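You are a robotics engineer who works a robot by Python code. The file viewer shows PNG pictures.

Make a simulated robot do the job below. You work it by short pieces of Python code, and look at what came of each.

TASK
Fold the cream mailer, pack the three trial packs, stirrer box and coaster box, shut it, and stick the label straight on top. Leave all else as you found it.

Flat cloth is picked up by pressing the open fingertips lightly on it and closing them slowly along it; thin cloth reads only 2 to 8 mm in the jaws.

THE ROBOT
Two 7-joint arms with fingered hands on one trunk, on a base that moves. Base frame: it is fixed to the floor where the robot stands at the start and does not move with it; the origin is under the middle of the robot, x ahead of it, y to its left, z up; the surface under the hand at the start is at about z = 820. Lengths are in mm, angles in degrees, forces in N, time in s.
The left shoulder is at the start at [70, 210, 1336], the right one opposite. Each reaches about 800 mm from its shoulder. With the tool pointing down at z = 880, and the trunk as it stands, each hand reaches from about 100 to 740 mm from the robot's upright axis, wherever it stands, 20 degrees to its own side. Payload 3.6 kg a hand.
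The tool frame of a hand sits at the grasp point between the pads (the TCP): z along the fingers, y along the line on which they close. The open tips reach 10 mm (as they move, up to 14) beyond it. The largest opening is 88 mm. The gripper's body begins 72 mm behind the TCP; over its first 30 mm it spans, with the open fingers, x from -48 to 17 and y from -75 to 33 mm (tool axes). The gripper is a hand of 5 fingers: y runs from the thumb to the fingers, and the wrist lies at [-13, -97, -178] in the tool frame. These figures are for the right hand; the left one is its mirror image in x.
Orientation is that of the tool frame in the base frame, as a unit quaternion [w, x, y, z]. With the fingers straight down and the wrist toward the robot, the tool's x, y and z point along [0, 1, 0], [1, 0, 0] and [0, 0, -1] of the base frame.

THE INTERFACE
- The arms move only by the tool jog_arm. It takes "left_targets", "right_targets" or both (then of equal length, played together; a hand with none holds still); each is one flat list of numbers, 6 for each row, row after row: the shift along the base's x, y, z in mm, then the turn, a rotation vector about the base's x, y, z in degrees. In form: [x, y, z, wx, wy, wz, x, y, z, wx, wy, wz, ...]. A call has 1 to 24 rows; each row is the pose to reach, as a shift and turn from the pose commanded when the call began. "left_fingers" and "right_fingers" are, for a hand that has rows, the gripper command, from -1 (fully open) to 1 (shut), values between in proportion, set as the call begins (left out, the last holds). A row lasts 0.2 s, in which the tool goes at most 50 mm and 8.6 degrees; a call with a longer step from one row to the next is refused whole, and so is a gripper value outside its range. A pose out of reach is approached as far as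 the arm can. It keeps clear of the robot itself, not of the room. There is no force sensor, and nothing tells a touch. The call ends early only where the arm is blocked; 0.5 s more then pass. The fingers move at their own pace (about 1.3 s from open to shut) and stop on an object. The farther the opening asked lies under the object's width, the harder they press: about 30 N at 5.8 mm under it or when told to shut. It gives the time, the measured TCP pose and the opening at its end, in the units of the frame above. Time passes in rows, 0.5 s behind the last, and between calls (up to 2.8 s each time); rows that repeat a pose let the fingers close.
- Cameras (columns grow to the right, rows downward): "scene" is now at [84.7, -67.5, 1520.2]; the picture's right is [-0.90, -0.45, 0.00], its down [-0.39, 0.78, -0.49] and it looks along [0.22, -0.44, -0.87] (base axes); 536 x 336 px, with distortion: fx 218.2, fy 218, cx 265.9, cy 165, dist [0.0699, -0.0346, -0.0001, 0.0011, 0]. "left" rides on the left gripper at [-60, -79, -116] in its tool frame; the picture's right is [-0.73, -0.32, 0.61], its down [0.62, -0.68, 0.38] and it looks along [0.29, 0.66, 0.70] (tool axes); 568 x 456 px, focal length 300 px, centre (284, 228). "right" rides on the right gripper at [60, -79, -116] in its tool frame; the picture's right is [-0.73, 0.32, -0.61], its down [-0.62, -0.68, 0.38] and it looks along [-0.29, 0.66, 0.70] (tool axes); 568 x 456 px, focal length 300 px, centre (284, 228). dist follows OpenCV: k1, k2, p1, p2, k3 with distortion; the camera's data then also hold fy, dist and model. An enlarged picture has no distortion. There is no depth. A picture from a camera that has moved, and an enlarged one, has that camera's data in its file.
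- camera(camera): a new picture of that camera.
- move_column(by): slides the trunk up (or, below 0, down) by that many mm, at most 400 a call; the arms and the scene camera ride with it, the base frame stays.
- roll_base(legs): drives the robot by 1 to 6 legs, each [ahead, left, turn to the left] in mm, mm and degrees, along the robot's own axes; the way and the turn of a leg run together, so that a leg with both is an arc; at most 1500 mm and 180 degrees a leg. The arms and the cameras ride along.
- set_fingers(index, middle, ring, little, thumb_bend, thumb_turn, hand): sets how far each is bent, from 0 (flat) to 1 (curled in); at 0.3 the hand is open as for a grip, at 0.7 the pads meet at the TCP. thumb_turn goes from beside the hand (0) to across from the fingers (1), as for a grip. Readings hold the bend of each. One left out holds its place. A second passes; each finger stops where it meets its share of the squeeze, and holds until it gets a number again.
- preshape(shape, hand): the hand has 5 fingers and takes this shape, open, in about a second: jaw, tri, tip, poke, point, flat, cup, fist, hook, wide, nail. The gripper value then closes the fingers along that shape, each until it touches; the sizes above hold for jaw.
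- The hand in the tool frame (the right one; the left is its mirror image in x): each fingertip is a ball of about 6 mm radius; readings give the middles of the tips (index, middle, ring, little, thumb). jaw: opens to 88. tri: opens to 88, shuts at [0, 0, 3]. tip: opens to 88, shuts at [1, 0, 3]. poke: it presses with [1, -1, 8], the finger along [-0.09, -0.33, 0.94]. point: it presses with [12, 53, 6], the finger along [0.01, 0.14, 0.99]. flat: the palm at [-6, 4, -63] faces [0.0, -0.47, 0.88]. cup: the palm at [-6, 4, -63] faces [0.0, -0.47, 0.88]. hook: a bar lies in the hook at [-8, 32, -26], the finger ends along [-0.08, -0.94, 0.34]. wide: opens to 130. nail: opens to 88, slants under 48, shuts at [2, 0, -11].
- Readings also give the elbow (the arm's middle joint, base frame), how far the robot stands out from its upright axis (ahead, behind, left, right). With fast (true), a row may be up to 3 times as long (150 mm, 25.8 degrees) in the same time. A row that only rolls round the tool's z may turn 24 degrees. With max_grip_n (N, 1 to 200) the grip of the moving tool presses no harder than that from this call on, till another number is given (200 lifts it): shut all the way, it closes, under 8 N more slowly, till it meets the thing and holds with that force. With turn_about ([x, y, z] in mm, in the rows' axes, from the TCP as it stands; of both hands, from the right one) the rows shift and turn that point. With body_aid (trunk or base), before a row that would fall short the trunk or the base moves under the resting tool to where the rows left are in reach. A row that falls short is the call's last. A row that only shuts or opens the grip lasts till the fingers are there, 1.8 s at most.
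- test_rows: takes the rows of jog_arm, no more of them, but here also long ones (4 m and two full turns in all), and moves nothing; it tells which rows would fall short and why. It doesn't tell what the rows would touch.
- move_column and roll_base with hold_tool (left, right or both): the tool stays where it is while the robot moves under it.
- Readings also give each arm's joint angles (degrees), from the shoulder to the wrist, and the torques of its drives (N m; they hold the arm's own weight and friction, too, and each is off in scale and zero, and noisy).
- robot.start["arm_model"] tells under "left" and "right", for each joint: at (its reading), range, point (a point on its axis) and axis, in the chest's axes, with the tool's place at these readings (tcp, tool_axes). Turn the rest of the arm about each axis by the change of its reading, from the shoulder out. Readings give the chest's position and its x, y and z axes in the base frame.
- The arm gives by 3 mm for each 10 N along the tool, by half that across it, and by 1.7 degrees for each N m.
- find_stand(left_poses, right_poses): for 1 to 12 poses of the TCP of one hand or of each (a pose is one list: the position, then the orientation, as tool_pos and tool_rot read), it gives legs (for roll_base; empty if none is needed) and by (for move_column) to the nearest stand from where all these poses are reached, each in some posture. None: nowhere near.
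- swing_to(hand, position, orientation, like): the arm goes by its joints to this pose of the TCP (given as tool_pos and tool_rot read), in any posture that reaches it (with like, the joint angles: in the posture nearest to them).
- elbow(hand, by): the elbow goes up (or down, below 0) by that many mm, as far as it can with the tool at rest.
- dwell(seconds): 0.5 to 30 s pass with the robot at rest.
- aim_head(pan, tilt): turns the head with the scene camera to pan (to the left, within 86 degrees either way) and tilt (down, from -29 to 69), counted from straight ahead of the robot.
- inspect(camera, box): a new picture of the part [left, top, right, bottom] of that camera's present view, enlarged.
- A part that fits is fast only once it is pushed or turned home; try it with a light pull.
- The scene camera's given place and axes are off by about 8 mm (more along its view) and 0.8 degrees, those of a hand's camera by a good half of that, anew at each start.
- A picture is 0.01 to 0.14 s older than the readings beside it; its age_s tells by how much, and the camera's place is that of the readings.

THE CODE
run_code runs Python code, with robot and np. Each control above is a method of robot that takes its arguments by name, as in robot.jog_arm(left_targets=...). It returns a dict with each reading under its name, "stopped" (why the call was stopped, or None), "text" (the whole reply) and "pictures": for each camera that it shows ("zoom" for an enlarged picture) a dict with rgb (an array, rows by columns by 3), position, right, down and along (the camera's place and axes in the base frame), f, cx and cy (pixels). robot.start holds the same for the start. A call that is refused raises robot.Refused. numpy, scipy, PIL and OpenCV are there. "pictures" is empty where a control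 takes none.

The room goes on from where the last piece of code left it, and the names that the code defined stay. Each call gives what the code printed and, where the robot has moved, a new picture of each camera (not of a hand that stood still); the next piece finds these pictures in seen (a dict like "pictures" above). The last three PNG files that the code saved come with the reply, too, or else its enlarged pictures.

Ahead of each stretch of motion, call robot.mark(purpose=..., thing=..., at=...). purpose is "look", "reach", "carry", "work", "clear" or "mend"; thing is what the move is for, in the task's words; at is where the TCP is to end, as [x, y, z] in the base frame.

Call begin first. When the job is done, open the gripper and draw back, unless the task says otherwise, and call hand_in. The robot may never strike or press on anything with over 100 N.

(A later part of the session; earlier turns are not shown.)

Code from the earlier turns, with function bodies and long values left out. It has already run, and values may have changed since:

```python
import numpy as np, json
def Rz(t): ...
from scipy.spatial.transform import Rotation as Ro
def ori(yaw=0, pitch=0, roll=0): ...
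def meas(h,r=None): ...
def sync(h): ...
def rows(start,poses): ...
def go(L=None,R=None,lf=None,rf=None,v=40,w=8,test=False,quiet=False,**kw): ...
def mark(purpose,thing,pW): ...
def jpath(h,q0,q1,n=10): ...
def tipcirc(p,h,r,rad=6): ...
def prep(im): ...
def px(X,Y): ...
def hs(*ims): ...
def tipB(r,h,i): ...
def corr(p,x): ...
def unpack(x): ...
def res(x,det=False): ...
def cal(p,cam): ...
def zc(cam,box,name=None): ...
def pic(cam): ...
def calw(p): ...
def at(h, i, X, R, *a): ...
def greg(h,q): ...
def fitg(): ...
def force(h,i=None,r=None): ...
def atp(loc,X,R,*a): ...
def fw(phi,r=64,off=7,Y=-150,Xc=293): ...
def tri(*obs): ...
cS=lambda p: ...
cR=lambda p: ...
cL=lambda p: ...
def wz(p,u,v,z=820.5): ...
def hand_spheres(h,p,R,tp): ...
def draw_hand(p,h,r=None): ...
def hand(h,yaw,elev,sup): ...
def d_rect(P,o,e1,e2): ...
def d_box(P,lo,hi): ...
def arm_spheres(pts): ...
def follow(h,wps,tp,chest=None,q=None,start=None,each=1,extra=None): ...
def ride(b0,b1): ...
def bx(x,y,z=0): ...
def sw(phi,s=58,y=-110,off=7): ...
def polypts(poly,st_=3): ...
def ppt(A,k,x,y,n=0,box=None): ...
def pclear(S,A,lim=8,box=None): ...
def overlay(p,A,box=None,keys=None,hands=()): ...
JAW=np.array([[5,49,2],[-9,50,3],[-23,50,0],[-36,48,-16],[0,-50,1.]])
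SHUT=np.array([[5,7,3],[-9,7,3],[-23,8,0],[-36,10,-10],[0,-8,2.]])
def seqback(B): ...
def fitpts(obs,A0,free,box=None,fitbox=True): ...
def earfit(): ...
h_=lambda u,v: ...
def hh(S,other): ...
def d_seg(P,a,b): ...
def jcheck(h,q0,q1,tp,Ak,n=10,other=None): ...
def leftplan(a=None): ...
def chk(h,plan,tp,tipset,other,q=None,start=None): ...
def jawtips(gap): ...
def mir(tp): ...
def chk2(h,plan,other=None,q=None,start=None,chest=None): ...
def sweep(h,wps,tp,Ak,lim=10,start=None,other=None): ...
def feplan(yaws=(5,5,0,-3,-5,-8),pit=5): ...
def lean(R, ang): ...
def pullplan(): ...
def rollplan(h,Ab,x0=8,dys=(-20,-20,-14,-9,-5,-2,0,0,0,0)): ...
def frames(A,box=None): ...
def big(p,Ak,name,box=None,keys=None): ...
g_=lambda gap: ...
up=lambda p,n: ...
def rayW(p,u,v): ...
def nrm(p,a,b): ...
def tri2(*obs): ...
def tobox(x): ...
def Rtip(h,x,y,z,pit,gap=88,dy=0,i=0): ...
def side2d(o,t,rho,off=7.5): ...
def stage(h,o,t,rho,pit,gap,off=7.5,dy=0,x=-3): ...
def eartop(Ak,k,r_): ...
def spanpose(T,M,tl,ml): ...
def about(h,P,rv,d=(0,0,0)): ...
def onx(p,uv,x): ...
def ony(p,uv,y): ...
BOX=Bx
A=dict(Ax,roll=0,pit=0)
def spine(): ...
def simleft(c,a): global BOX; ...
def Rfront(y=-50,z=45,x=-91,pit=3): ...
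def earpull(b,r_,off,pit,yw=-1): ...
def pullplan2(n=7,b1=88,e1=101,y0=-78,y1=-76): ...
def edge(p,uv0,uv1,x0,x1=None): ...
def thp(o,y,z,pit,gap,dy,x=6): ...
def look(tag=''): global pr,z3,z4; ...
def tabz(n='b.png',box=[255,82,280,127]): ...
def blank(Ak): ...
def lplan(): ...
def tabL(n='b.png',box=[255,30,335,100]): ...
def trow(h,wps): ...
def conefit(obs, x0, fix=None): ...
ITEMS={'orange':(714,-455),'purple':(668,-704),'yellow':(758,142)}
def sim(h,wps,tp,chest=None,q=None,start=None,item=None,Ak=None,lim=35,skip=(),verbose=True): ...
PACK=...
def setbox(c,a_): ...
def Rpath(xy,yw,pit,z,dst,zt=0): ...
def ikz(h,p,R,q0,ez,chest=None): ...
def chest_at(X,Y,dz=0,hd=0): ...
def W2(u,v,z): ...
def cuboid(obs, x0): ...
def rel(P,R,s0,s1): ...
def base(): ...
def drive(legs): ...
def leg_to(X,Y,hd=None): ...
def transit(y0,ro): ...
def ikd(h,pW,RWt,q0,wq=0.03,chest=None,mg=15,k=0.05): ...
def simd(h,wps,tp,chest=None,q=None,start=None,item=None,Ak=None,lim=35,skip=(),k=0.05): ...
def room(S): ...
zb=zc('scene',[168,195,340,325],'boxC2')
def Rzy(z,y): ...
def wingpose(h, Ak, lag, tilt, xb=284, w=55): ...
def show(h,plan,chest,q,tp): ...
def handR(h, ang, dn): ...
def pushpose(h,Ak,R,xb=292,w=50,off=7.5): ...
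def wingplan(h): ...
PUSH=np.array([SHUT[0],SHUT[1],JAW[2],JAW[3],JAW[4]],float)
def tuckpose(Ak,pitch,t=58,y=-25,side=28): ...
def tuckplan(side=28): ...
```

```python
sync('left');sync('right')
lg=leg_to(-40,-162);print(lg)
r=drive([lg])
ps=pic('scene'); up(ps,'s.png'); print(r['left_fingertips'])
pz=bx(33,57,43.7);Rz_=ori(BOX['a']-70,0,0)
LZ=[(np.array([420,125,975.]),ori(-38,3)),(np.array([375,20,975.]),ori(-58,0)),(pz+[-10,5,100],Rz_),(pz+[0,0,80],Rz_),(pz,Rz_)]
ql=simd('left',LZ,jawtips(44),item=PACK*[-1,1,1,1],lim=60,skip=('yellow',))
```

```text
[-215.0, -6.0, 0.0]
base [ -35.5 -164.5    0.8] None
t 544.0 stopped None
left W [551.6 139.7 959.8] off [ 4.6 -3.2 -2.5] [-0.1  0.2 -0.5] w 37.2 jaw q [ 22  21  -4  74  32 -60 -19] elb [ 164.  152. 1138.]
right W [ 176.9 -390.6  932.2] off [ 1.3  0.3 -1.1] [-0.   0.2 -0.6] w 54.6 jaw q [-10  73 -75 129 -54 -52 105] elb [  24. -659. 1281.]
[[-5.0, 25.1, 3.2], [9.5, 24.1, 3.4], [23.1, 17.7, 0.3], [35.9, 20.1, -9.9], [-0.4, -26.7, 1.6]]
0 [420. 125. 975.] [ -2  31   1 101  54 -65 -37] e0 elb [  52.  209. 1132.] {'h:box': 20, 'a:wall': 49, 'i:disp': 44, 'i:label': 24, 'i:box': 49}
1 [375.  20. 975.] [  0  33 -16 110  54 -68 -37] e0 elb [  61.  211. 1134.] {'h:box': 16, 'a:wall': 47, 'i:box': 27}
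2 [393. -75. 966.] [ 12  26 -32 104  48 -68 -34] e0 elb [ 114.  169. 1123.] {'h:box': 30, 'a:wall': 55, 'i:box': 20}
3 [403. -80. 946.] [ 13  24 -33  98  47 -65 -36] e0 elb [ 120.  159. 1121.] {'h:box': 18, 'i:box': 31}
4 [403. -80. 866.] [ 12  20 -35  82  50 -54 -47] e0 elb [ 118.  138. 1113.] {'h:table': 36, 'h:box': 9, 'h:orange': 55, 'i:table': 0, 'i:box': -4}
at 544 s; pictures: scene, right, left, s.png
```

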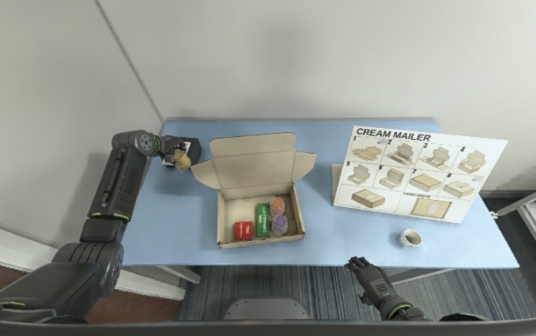

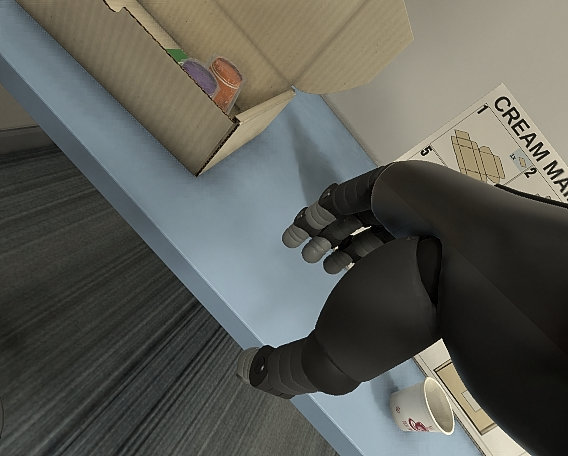

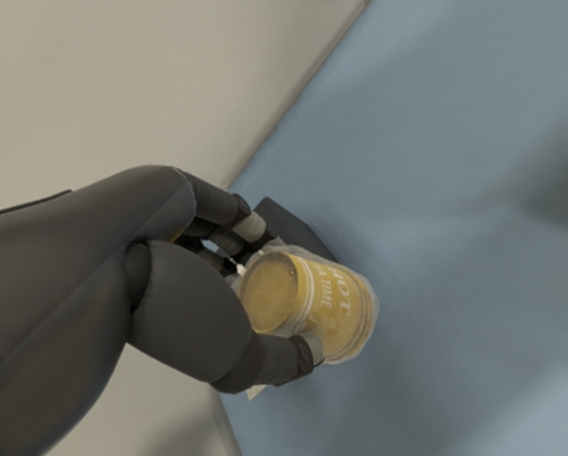

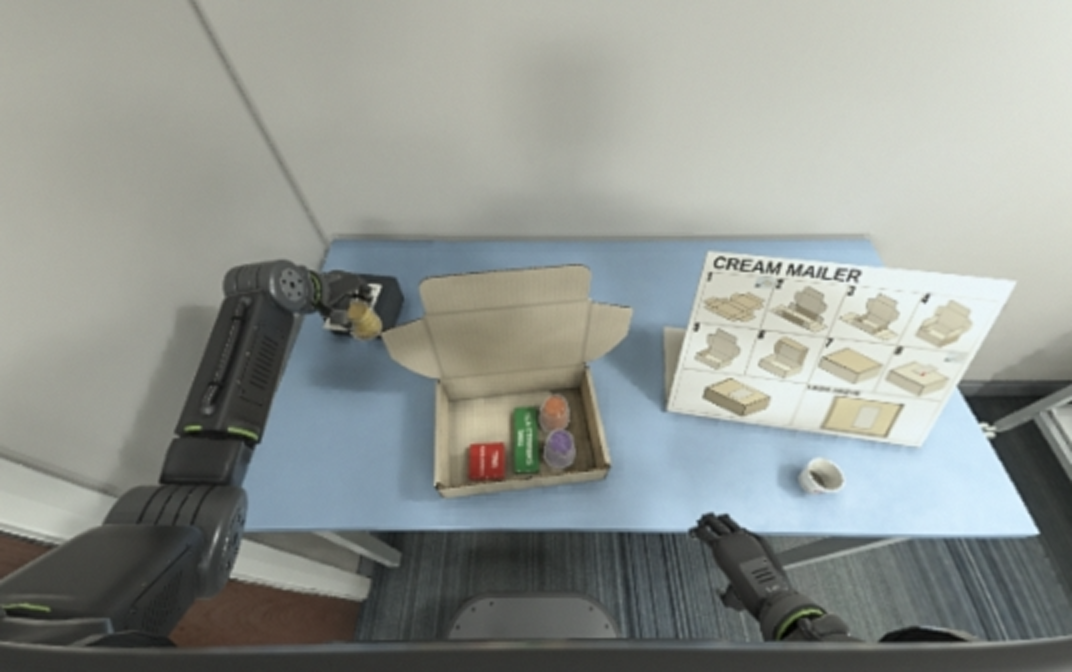

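```python
zE=zc('scene',[180,122,330,258],'boxE'); up(zE,'a.png')
zER=zc('right',[60,0,430,190],'boxER'); up(zER,'b.png')
LZ=[(np.array([400,135,975.]),ori(-25,3)),(np.array([350,30,978.]),ori(-48,0)),(pz+[-18,8,105],Rz_),(pz+[0,0,80],Rz_),(pz,Rz_)]
ql=simd('left',LZ,jawtips(44),item=PACK*[-1,1,1,1],lim=60,skip=('yellow',))
```

```text
0 [400. 135. 975.] [ -9  28   5 109  44 -62 -24] e0 elb [  17.  198. 1126.] {'h:box': 27, 'i:disp': 47, 'i:label': 25, 'i:box': 57}
1 [350.  30. 978.] [ -9  31 -10 118  46 -68 -29] e0 elb [  18.  202. 1128.] {'h:box': 39, 'a:wall': 56, 'i:box': 34}
2 [385. -72. 971.] [ 10  26 -31 106  48 -68 -33] e0 elb [ 107.  174. 1123.] {'h:box': 38, 'a:wall': 59, 'i:box': 24}
3 [403. -80. 946.] [ 13  24 -33  98  48 -65 -36] e0 elb [ 120.  159. 1121.] {'h:box': 18, 'i:box': 31}
4 [403. -80. 866.] [ 12  20 -35  82  50 -53 -47] e0 elb [ 118.  138. 1113.] {'h:table': 36, 'h:box': 9, 'h:orange': 55, 'i:table': 0, 'i:box': -4}
at 544 s; pictures: a.png, b.png
```

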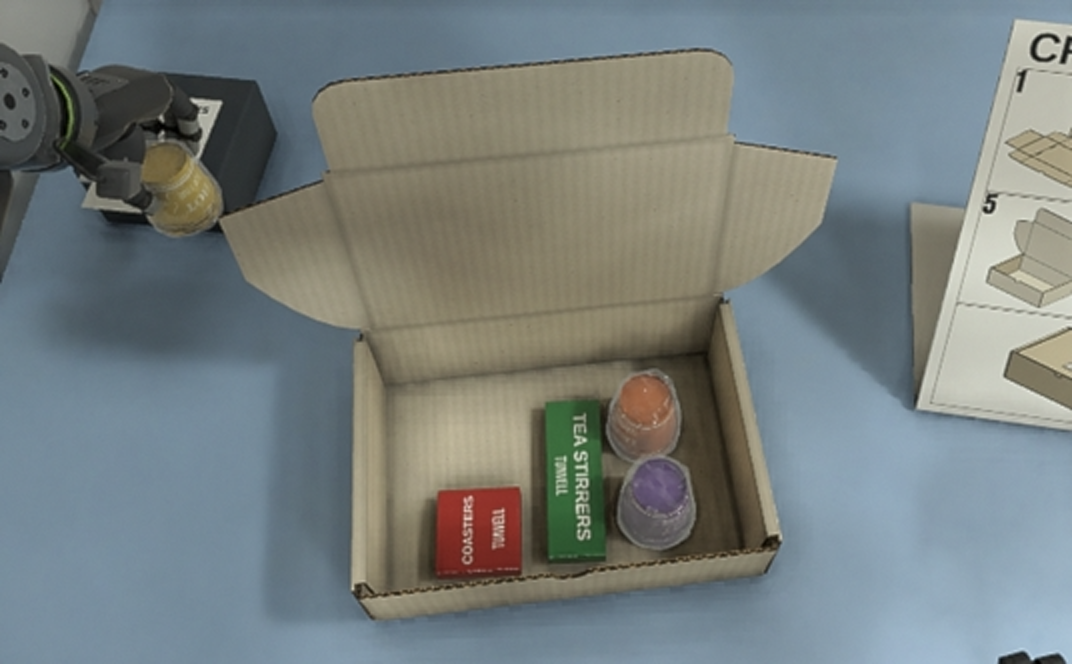

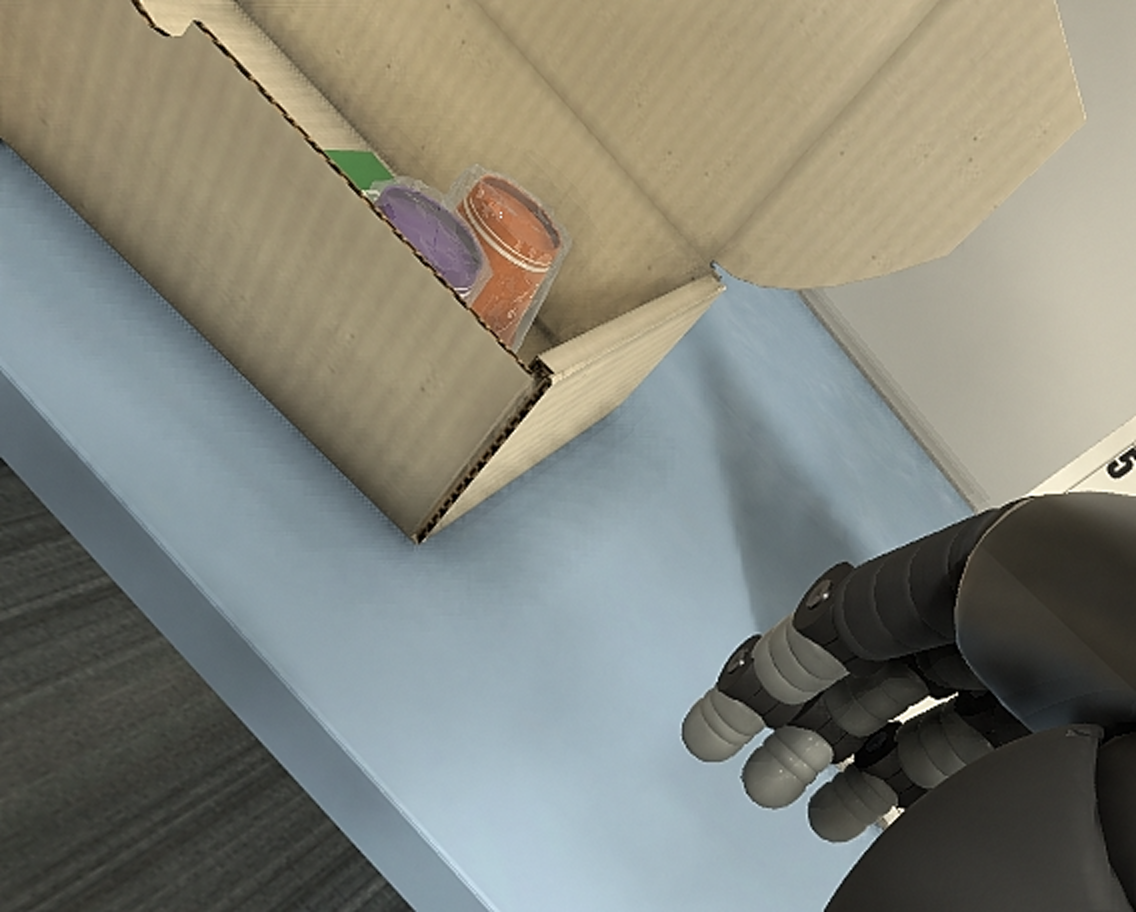

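```python
r=go(L=[LZ[0],LZ[1],LZ[2],(pz+[0,0,82],Rz_,25)],v=38);print(r['left_fingertips'])
pl=pic('left'); up(pl,'l.png')
```

```text
t 548.1 stopped None
left W [402.4 -85.  948.6] off [-0.5 -4.6  0.6] [ 0.2  0.1 -0.4] w 37.8 jaw q [ 12  22 -31  98  47 -66 -37] elb [ 118.  149. 1118.]
right W [ 172.7 -391.3  932.6] off [-2.9 -0.4 -0.7] [ 0.   0.1 -0.4] w 54.6 jaw q [-10  73 -75 129 -54 -52 105] elb [  25. -658. 1279.]
[[-5.0, 25.1, 3.2], [9.4, 23.7, 1.8], [23.1, 17.7, 0.3], [35.9, 20.1, -9.9], [-0.4, -26.7, 1.6]]
at 548 s; pictures: scene, right, left, l.png
```

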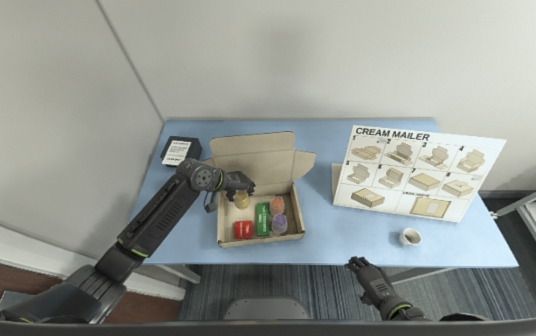

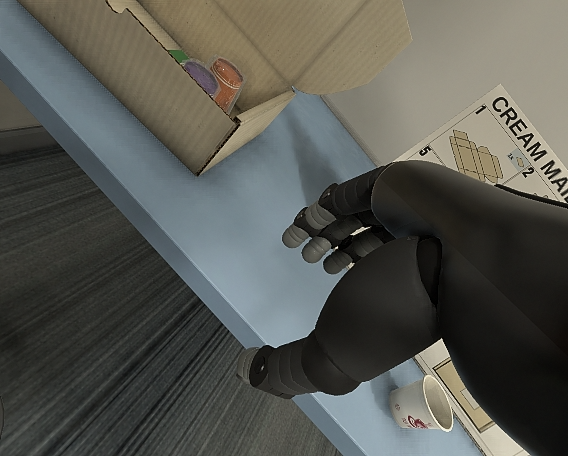

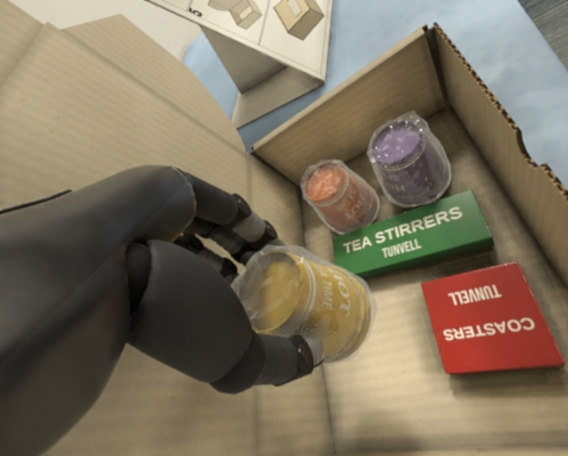

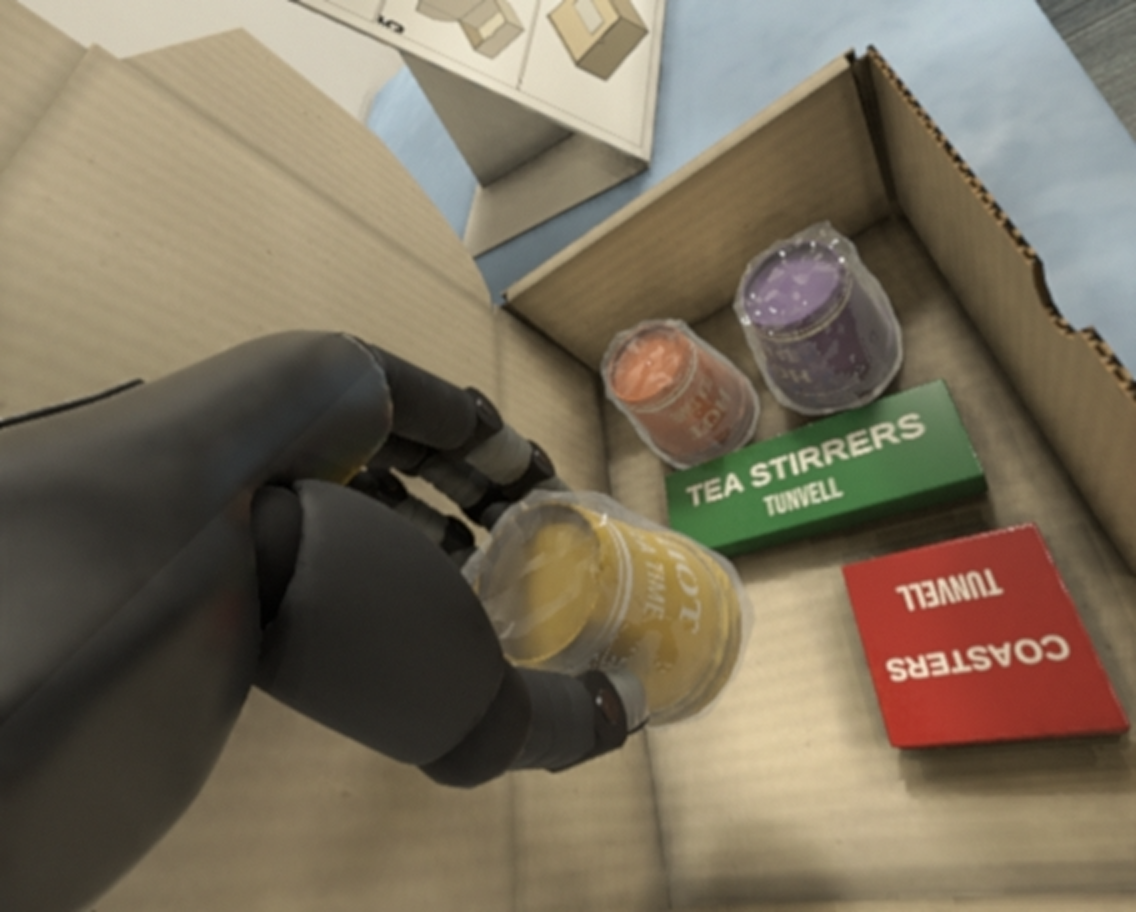

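```python
pz=bx(31,61,42.7)
r=go(L=[(pz+[0,0,14],Rz_,24),(pz,Rz_,7)]);print(r['left_fingertips'],force('left')[0],tobox(meas('left')[0]).round(1))
pl=pic('left'); up(pl,'l.png')
```

```text
t 549.6 stopped None
left W [401.4 -80.5 866.1] off [ 0.9 -4.   1.1] [ 0.1  0.  -0.6] w 37.8 jaw q [ 12  19 -33  82  50 -54 -49] elb [ 114.  136. 1113.]
right W [ 172.5 -391.3  932.6] off [-3.1 -0.4 -0.7] [ 0.   0.1 -0.4] w 54.6 jaw q [-10  73 -75 129 -54 -52 105] elb [  26. -657. 1282.]
[[-5.0, 25.1, 3.2], [8.8, 23.0, 2.1], [23.1, 17.7, 0.3], [35.9, 20.1, -9.9], [-0.4, -26.7, 1.6]] [-0.1 -2.2 -2.9] [31.5 56.9 43.8]
at 550 s; pictures: scene, left, l.png
```

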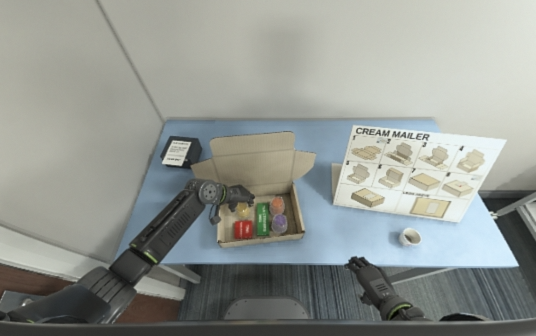

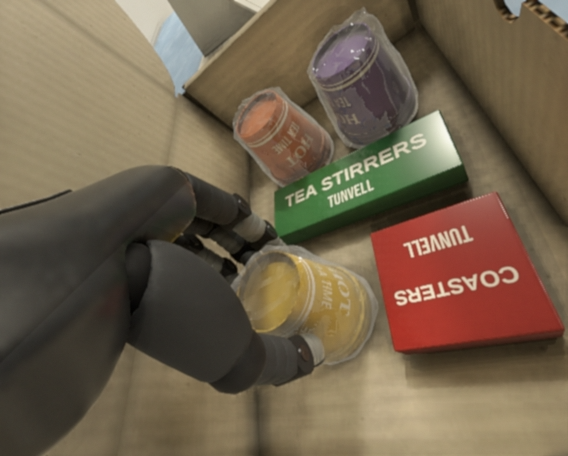

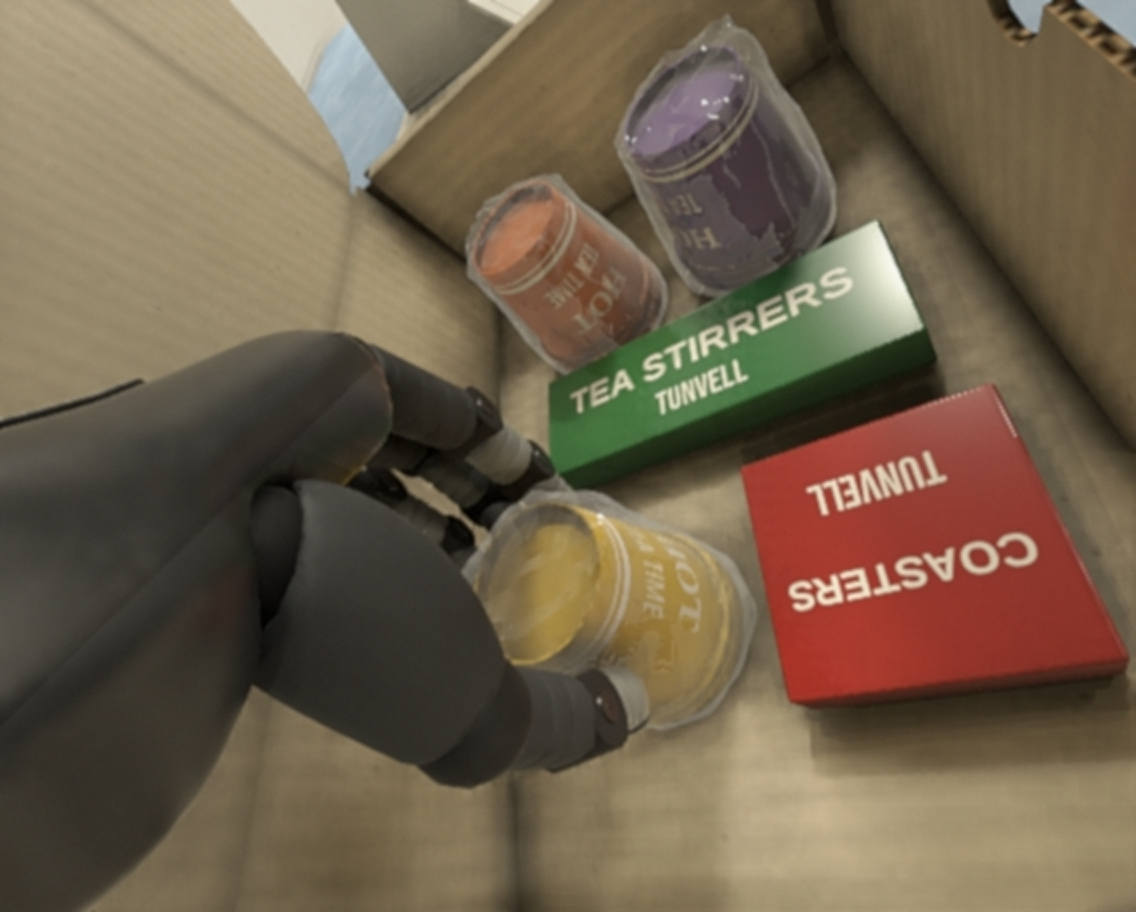

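```python
h2=lambda u,v:np.array([u,v])/2
obs=[(zE,'base',(-88.5,132.5),h2(372,619)),(zE,'base',(-88.5,-132.5),h2(768,573)),(zE,'lid',(333,123),h2(327,172)),(zE,'lid',(333,-123),h2(734,135)),
(zE,'wingL',(302,191),h2(221,217)),(zE,'wingL',(240,191),h2(245,279)),(zE,'wingR',(302,-191),h2(836,157)),(zE,'wingR',(240,-191),h2(823,221)),
(zE,'lid',(164.5,123),h2(362,330)),(zE,'lid',(164.5,-123),h2(720,296)),(zE,'tuck',(405,102),h2(338,82)),(zE,'tuck',(405,-102),h2(703,49)),
(zb,'lid',(333,123),h2(263,181)),(zb,'lid',(333,-123),h2(800,121)),(zb,'wingL',(302,191),h2(128,228)),(zb,'wingL',(240,191),h2(168,277)),(zb,'wingR',(302,-191),h2(927,130)),(zb,'wingR',(240,-191),h2(903,185)),
(zb,'tuck',(405,102),h2(281,101)),(zb,'tuck',(405,-102),h2(773,48)),
(zER,'base',(-88.5,-132.5),h2(417,542)),(zER,'wingR',(240,-191),h2(950,255)),(zER,'wingR',(302,-191),h2(1085,118)),(zER,'lid',(164.5,-123),h2(714,263))]
A2,B2=fitpts(obs,A,['back','lid','tuck','wingL','wingR','dz'])
for (a_,b_) in [((zE,h2(221,217)),(zb,h2(128,228))),((zE,h2(836,157)),(zb,h2(927,130))),((zE,h2(836,157)),(zER,h2(1085,118))),((zE,h2(327,172)),(zb,h2(263,181))),((zE,h2(734,135)),(zb,h2(800,121)))]:
    print(tri2(a_,b_))
for k,xy in [('wingL',(302,191)),('wingR',(302,-191)),('lid',(333,123)),('lid',(333,-123))]: print(k,ppt(A2,k,*xy,0,B2).round(1))
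big(zE,A2,'a.png',B2)
```

```text
fit {'back': 87.8, 'lid': -3.9, 'tuck': 0.9, 'wingL': 1.4, 'wingR': -1.3, 'dz': 2.4} [ 379.  -139.9] 6.7 res [2.5 3.8 2.5 0.9 0.9 0.7 0.7 0.7 6.5 4.3 1.7 3.9 0.9 0.6 0.4 0.7 0.4 0.6
 4.  1.1 1.  2.1 2.2 1.8]
(array([ 457.4660535 ,   60.42994174, 1040.87162724]), np.float64(0.4858240366739372))
(array([ 506.32221114, -316.56826285, 1038.55655445]), np.float64(0.29758247602273474))
(array([ 506.46076011, -315.33060864, 1037.78354826]), np.float64(1.1090681632439663))
(array([ 470.31550401,   -7.28100088, 1069.82255928]), np.float64(0.746888471165473))
(array([ 498.76979514, -248.98921634, 1070.22494046]), np.float64(0.7019072449679672))
wingL [ 459.1   61.9 1037.7]
wingR [ 507.1 -317.  1037.4]
lid [ 471.9   -5.  1068.4]
lid [ 500.9 -249.3 1068.4]
at 550 s; pictures: a.png
```

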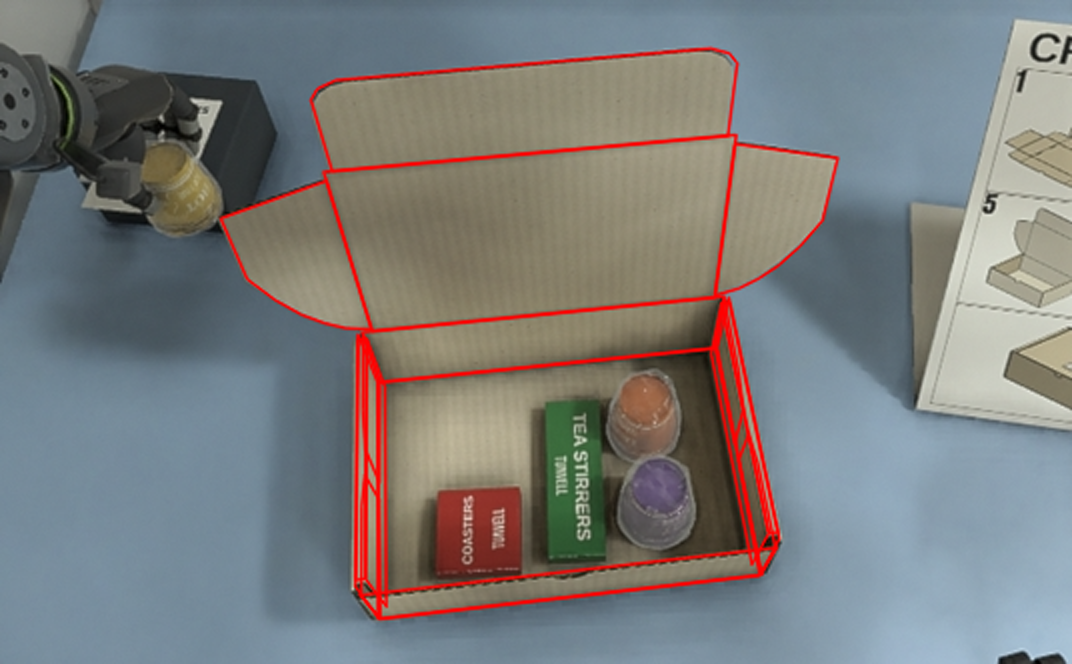

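```python
BOX['c']=np.array([378.7,-140.]);BOX['a']=6.5;A.update(back=87.6,lid=-3.8,tuck=0.5,wingL=1,wingR=-1,dz=2.2)
LID=lambda f:180-A['back']-f
ITEMS['yellow']=tuple(meas('left')[0][:2])
def tuckpose(Ak,pitch,t=58,y=-25,side=26):
    R=ori(BOX['a'],pitch)@Ro.from_rotvec([0,np.radians(side),0]).as_matrix();return ppt(Ak,'tuck',333+t,y,0)-R@np.array([-3,0,3.]),R
TP=[(Ak,)+tuckpose(Ak,pt) for Ak,pt in [(dict(A,tuck=t,lid=LID(f)),pt) for t,f,pt in [(0,96.2,8),(15,93,20),(30,94,27),(60,97,42),(90,100,60),(112,102,77)]]]
pT,RT=TP[0][1:];preT=(pT-RT[:,2]*38,RT)
RW_=[(np.array([320,-345,1010.]),ori(10,28,-10)),(np.array([410,-250,1140.]),ori(8,20,-22)),(preT[0]+[-25,-10,12],RT),preT]
qr=simd('right',RW_,jawtips(44),lim=60)
qr=show('right',TP,None,qr,jawtips(3))
pWL,RWL=wingpose('left',A,-12,15,xb=288);preL=(pWL-RWL[:,2]*42,RWL)
LW_=[(pz+[0,0,30],Rz_),(pz+[0,0,85],Rz_),(np.array([372,10,1000.]),ori(-55,20,-15)),(np.array([395,95,1030.]),RWL),preL]
ql=simd('left',LW_,jawtips(52),lim=60)
print(Ro.from_matrix(RWL@Rz_.T).magnitude()*57.3)
go(L=LW_,R=RW_+[(p,R) for _,p,R in TP],test=True)
```

```text
0 [ 320. -345. 1010.] [  3  61 -68 132 -46 -63  84] e0 elb [  59. -626. 1223.] {}
1 [ 410. -250. 1140.] [ -1  -2 -31 134 -33 -81   0] e0 elb [  54. -349. 1089.] {}
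2 [ 467. -178. 1176.] [ 27  17 -30 120  24 -81  46] e21 elb [ 192. -444. 1141.] {'h:box': 22}
3 [ 492. -168. 1164.] [ 33  21 -38 113  27 -74  51] e0 elb [ 216. -463. 1164.] {'h:box': 19}
[ 495. -150. 1130.] [ 32  20 -42 109  23 -68  53] e0 wr [ 389. -253. 1269.] elb [ 211. -456. 1158.] {} {'tuck': (0, 'ix_t')}
[ 467. -154. 1129.] [ 22  23 -42 118   9 -59  55] e0 wr [ 334. -259. 1241.] elb [ 165. -473. 1136.] {} {'tuck': (1, 'ix_t')}
[ 456. -155. 1124.] [ 16  24 -42 121   0 -51  55] e0 wr [ 311. -261. 1218.] elb [ 137. -477. 1125.] {} {'tuck': (2, 'ix_t')}
[ 443. -156. 1106.] [  2  20 -38 118 -20 -29  56] e0 wr [ 279. -265. 1156.] elb [  68. -461. 1103.] {} {'tuck': (1, 'mi_t')}
[ 440. -157. 1079.] [-11   4 -23 104 -27   8  40] e0 wr [ 270. -266. 1072.] elb [   2. -383. 1090.] {} {'tuck': (0, 'ri_t')}
[ 446. -156. 1056.] [ -8  -4 -15  84 -24  40  26] e0 wr [ 285. -264.  997.] elb [  19. -346. 1089.] {} {'tuck': (-1, 'ri_t')}
0 [401. -77. 895.] [ 12  21 -33  88  49 -58 -44] e0 elb [ 111.  145. 1114.] {'h:table': 50, 'h:box': 13, 'h:yellow': 0, 'h:orange': 58}
1 [401. -77. 950.] [ 13  23 -31  98  48 -66 -37] e0 elb [ 115.  158. 1120.] {'h:box': 17, 'h:yellow': 25}
2 [ 372.   10. 1000.] [ -5  33  -7 104  82 -60 -47] e0 elb [  35.  211. 1133.] {'h:box': 24, 'a:wall': 47}
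3 [ 395.   95. 1030.] [-19  24  13 101  95 -42   8] e0 elb [ -35.  178. 1123.] {'h:wall': 47, 'h:box': 27, 'a:wall': 49}
4 [ 448.   90. 1036.] [ -9  25   8  94  92 -42  12] e0 elb [  15.  181. 1117.] {'h:wall': 49, 'h:box': 28, 'a:wall': 59}
110.46455207353088
30 rows: right hand would fall short: row 10, 11, 12, 13, 14, 15, 16 (row 10: the arm would meet the robot's body; short by 14.0 mm and 7.0 degrees; another posture of the arm reaches the last pose; with body_aid the robot looks for a place from which the rows are in reach)
left fingertips at the last pose, as now bent (base frame): [[477.0, -72.0, 1037.0], [474.0, -67.0, 1024.0], [467.0, -61.0, 1012.0], [469.0, -48.0, 1002.0], [425.0, -70.0, 1038.0]]
right fingertips at the last pose, as now bent (base frame): [[376.0, -291.0, 1089.0], [379.0, -305.0, 1088.0], [379.0, -319.0, 1088.0], [373.0, -334.0, 1089.0], [361.0, -292.0, 1022.0]]
at 550 s; pictures: scene
```

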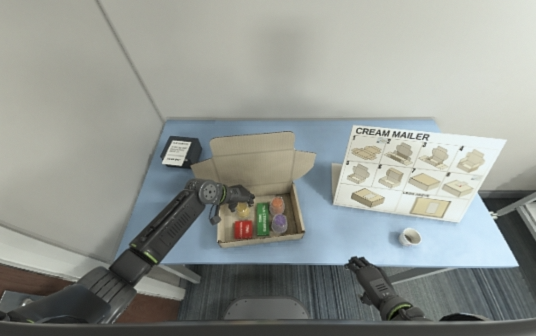

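```python
TP=[(Ak,)+tuckpose(Ak,pt,side=30) for Ak,pt in [(dict(A,tuck=t,lid=LID(f)),pt) for t,f,pt in [(0,96.2,14),(15,93,23),(30,94,29),(60,97,42),(90,100,60),(112,102,77)]]]
pT,RT=TP[0][1:];preT=(pT+np.array([-6,-10,36]),RT)
def osd(pitch,side): return ori(BOX['a'],pitch)@Ro.from_rotvec([0,np.radians(side),0]).as_matrix()
RW_=[(np.array([330,-345,990.]),osd(35,15)),(np.array([420,-260,1110.]),osd(40,30)),(np.array([462,-190,1175.]),osd(28,32)),preT]
qr=simd('right',RW_,jawtips(44),lim=60)
qr=show('right',TP,None,qr,jawtips(3))
r_=go(R=RW_+[(p,R) for _,p,R in TP],test=True)
```

```text
0 [ 330. -345.  990.] [  0  64 -65 120 -70 -44 128] e0 elb [  50. -636. 1238.] {}
1 [ 420. -260. 1110.] [ 20  59 -62 125 -46 -31 118] e0 elb [ 113. -620. 1230.] {'h:box': 54}
2 [ 462. -190. 1175.] [ 50  49 -73 126   0 -44  96] e0 elb [ 212. -583. 1258.] {'h:box': 24}
3 [ 489. -161. 1166.] [ 61  40 -77 116  24 -51  88] e0 elb [ 260. -545. 1279.] {'h:box': 23}
[ 495. -151. 1130.] [ 57  37 -78 111  19 -47  89] e0 wr [ 377. -265. 1250.] elb [ 259. -532. 1260.] {} {'tuck': (0, 'ix_t')}
[ 467. -154. 1129.] [ 49  40 -76 118   1 -48  94] e0 wr [ 332. -270. 1228.] elb [ 231. -544. 1234.] {} {'tuck': (1, 'ix_t')}
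[ 456. -155. 1124.] [ 43  40 -75 120 -12 -47  97] e0 wr [ 312. -272. 1207.] elb [ 213. -547. 1216.] {} {'tuck': (1, 'ix_t')}
[ 443. -157. 1106.] [ 31  40 -73 117 -42 -42 108] e0 wr [ 285. -275. 1151.] elb [ 175. -545. 1183.] {} {'tuck': (1, 'mi_t')}
[ 440. -157. 1079.] [ 31  37 -83 103 -83 -49 137] e0 wr [ 276. -276. 1069.] elb [ 175. -530. 1172.] {} {'tuck': (-1, 'ri_t')}
[ 446. -156. 1056.] [  33   29  -90   83 -105  -65  153] e0 wr [ 292. -274.  995.] elb [ 190. -494. 1160.] {} {'tuck': (-1, 'ri_t')}
27 rows: every row is in reach
right fingertips at the last pose, as now bent (base frame): [[375.0, -291.0, 1089.0], [380.0, -305.0, 1088.0], [381.0, -319.0, 1088.0], [375.0, -334.0, 1088.0], [361.0, -292.0, 1022.0]]
at 550 s; pictures: scene
```

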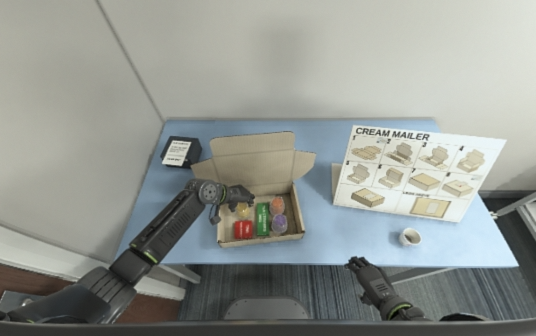

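```python
mark('clear','yellow trial pack',pz+[0,0,85])
r=go(L=[(pz,Rz_),(pz,Rz_),(pz+[0,-1,30],Rz_,15),(pz+[0,0,85],Rz_,30)],R=[(RW_[0][0],RW_[0][1],30)],lf=g_(53),rf=g_(44),quiet=True)
pl=pic('left'); up(pl,'l.png')
mark('reach','mailer lid',pT)
r=go(L=[(np.array([372,10,1000.]),ori(-45,25,-12)),LW_[3],preL],R=RW_[1:],lf=g_(40),v=38)
pr=pic('right'); up(pr,'r.png'); z=zc('scene',[150,105,350,265]); big(z,A,'s.png')
```

```text
t 556.4 stopped None
left W [ 448.6   85.5 1035.4] off [ 0.8 -4.2 -0.7] [-0.  -0.3  0.2] w 38.9 jaw q [-10  27   5  95  95 -38  11] elb [  11.  190. 1125.]
right W [ 487.3 -160.1 1166.5] off [-1.6  0.7  0.7] [-0.1  0.4 -0.1] w 43.8 jaw q [ 59  40 -75 117  24 -53  87] elb [ 260. -541. 1270.]
at 556 s; pictures: scene, right, left, l.png, r.png, s.png
```

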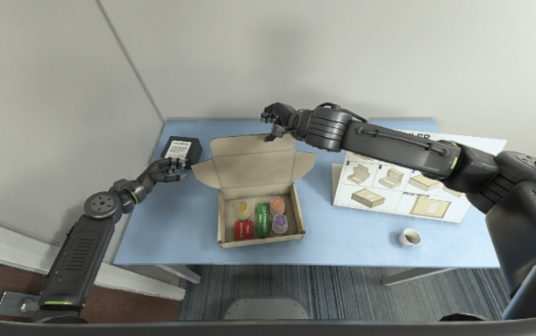

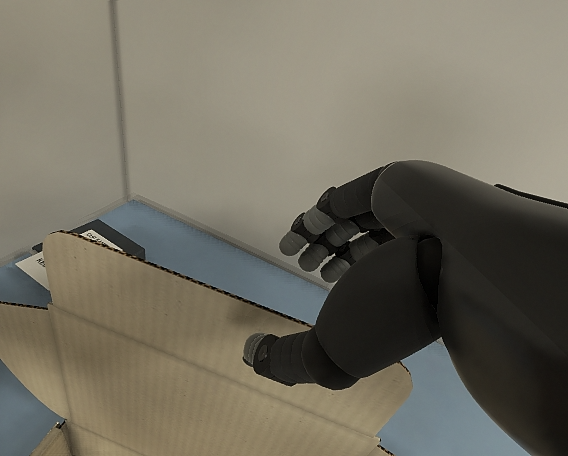

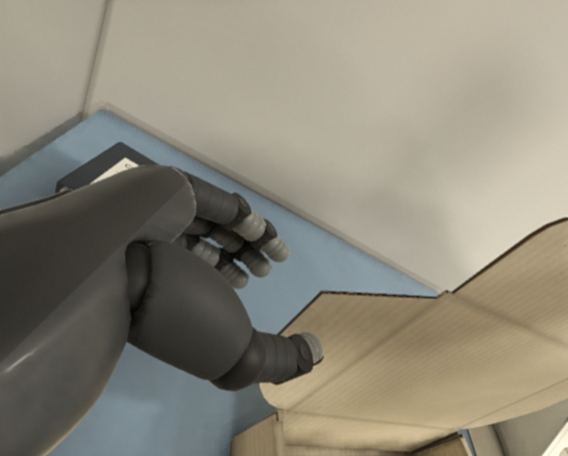

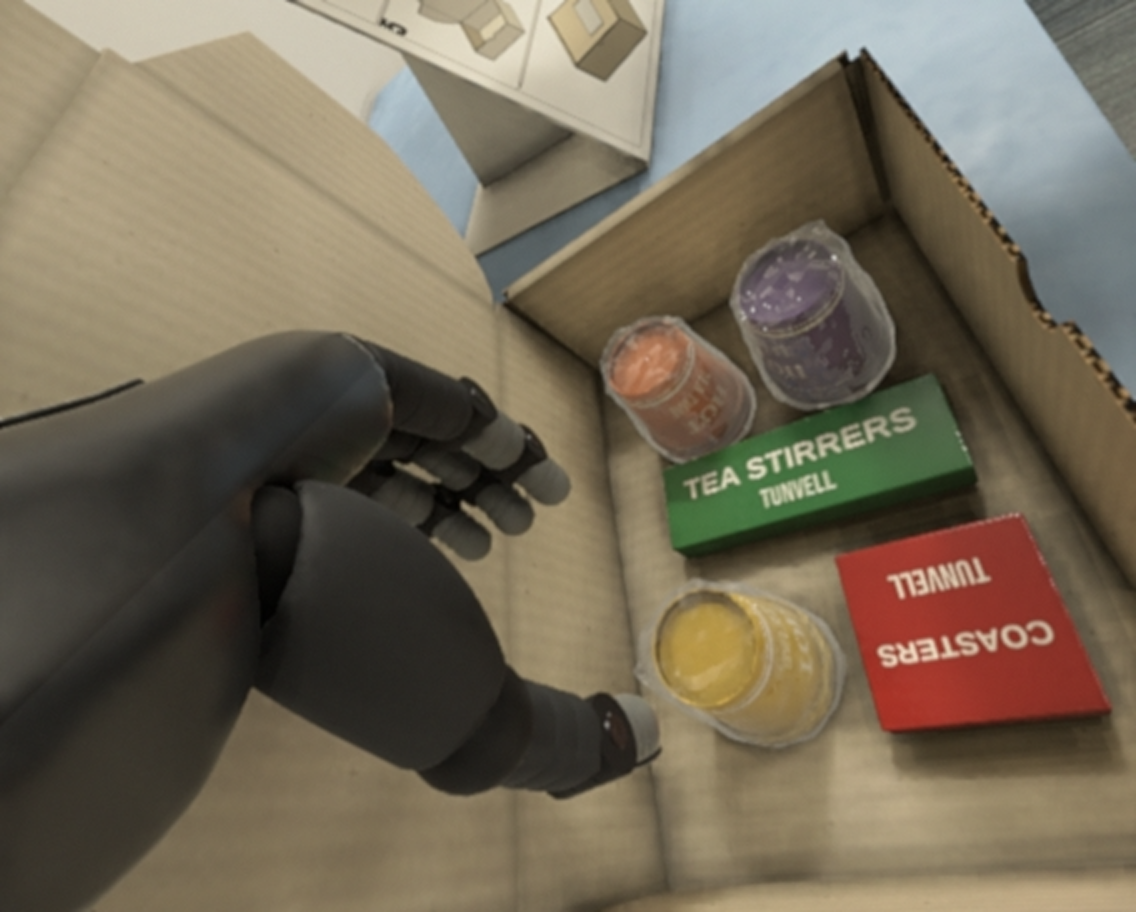

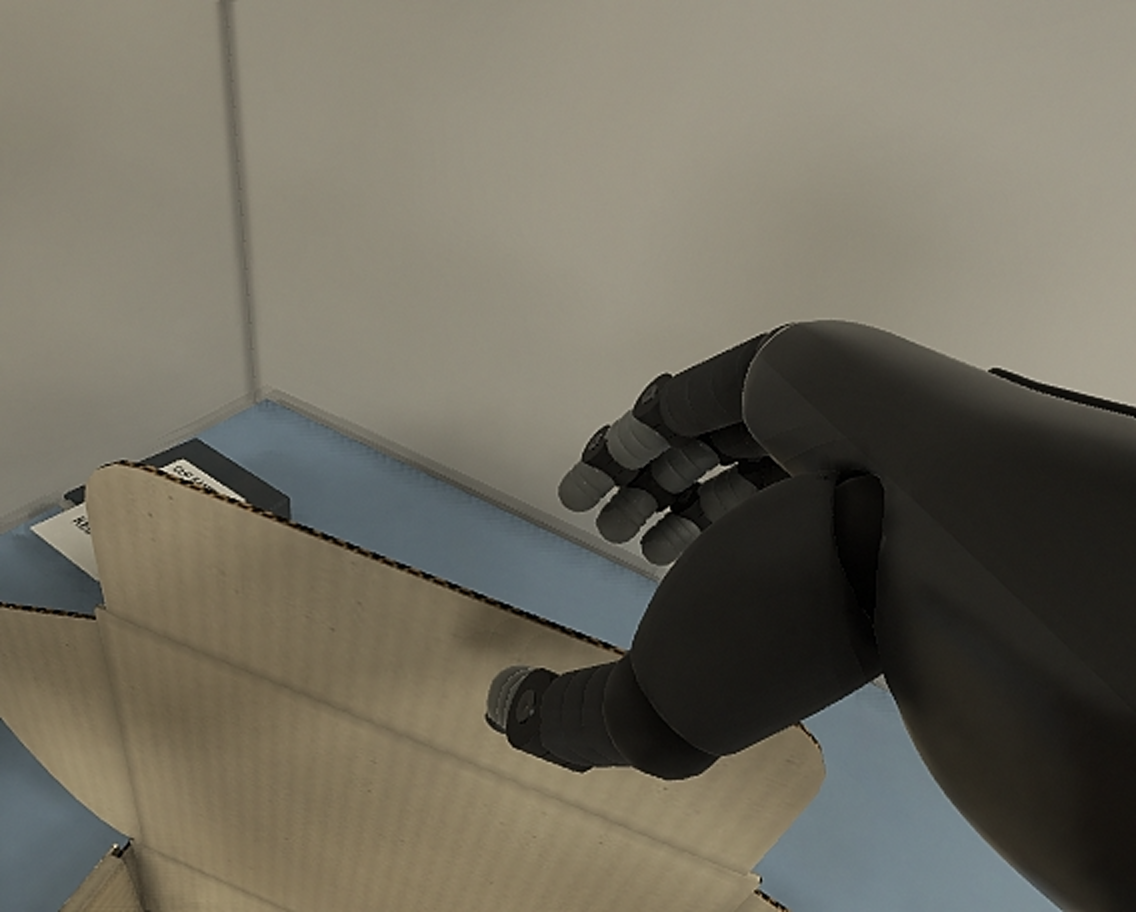

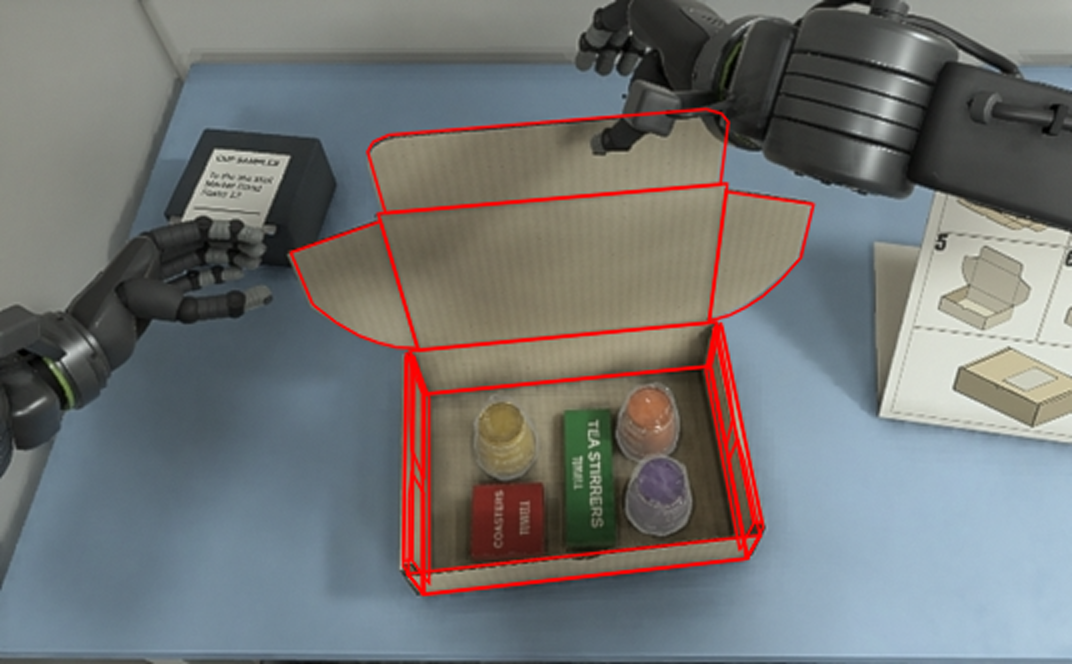

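```python
big(pr,A,'r.png',keys=['lid','tuck','wingL','wingR']); pl=pic('left'); big(pl,A,'l.png',keys=['lid','tuck','wingL','wingR'])
```

```text
at 556 s; pictures: r.png, l.png
```

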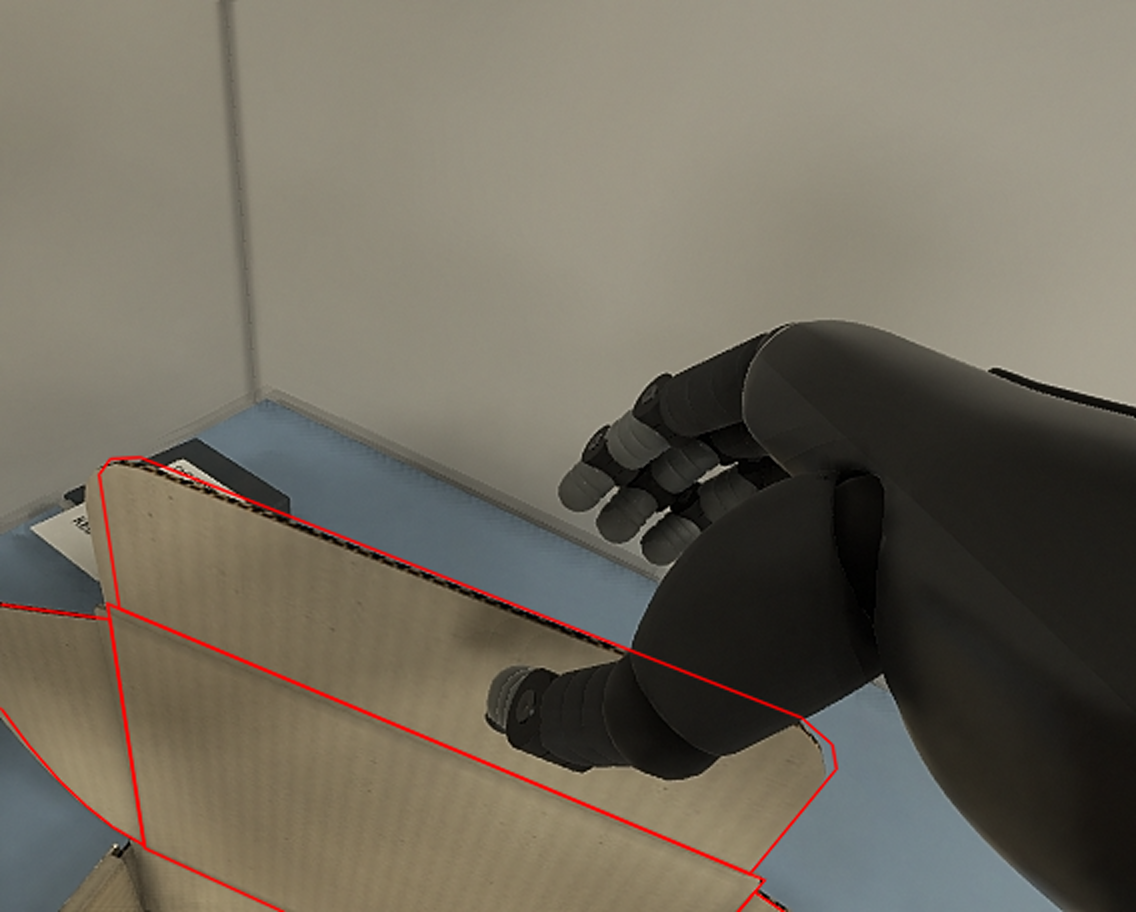

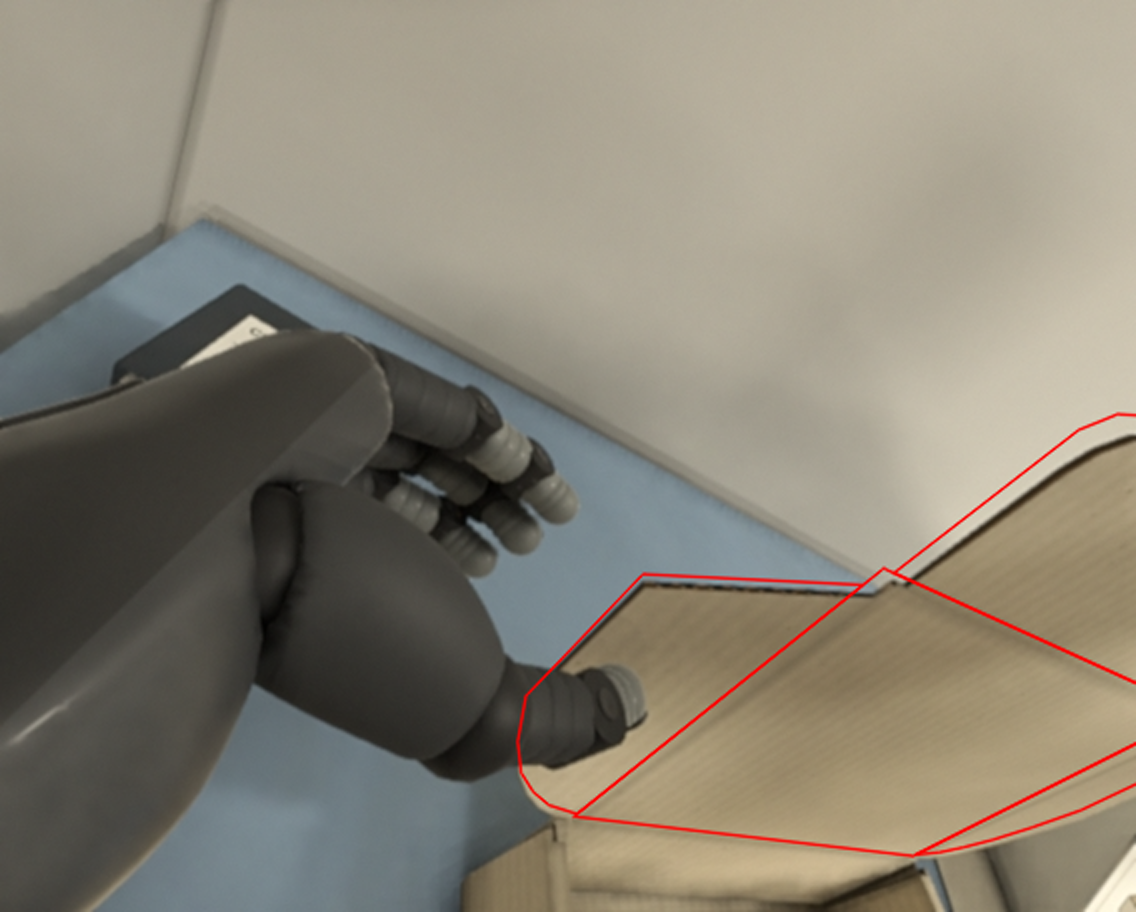

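```python
dT=np.array([-1.5,0,-1.5])
r=go(R=[(pT+dT,RT,14)],quiet=True,rf=g_(26))
r=go(R=[(pT+dT,RT)],rf=1,max_grip_n=10);print(r['right_fingertips'])
pr=pic('right'); big(pr,A,'r.png',keys=['lid','tuck','wingL','wingR'])
```

```text
t 559.6 stopped None
left W [ 448.8   85.4 1035.4] off [ 1.  -4.2 -0.7] [ 0.3 -0.4  0.1] w 38.9 jaw q [-10  27   5  95  95 -38  12] elb [  14.  192. 1122.]
right W [ 492.6 -149.7 1128.2] off [-0.8  1.1 -0.1] [-0.2  0.1 -0.1] w 0.3 jaw q [ 55  37 -77 112  18 -49  88] elb [ 258. -534. 1250.]
[[4.5, 5.3, 3.2], [-9.8, 2.9, 3.0], [-23.9, 0.7, 0.2], [-36.0, 0.8, -10.3], [-0.4, -6.3, 2.1]]
at 560 s; pictures: scene, right, r.png
```

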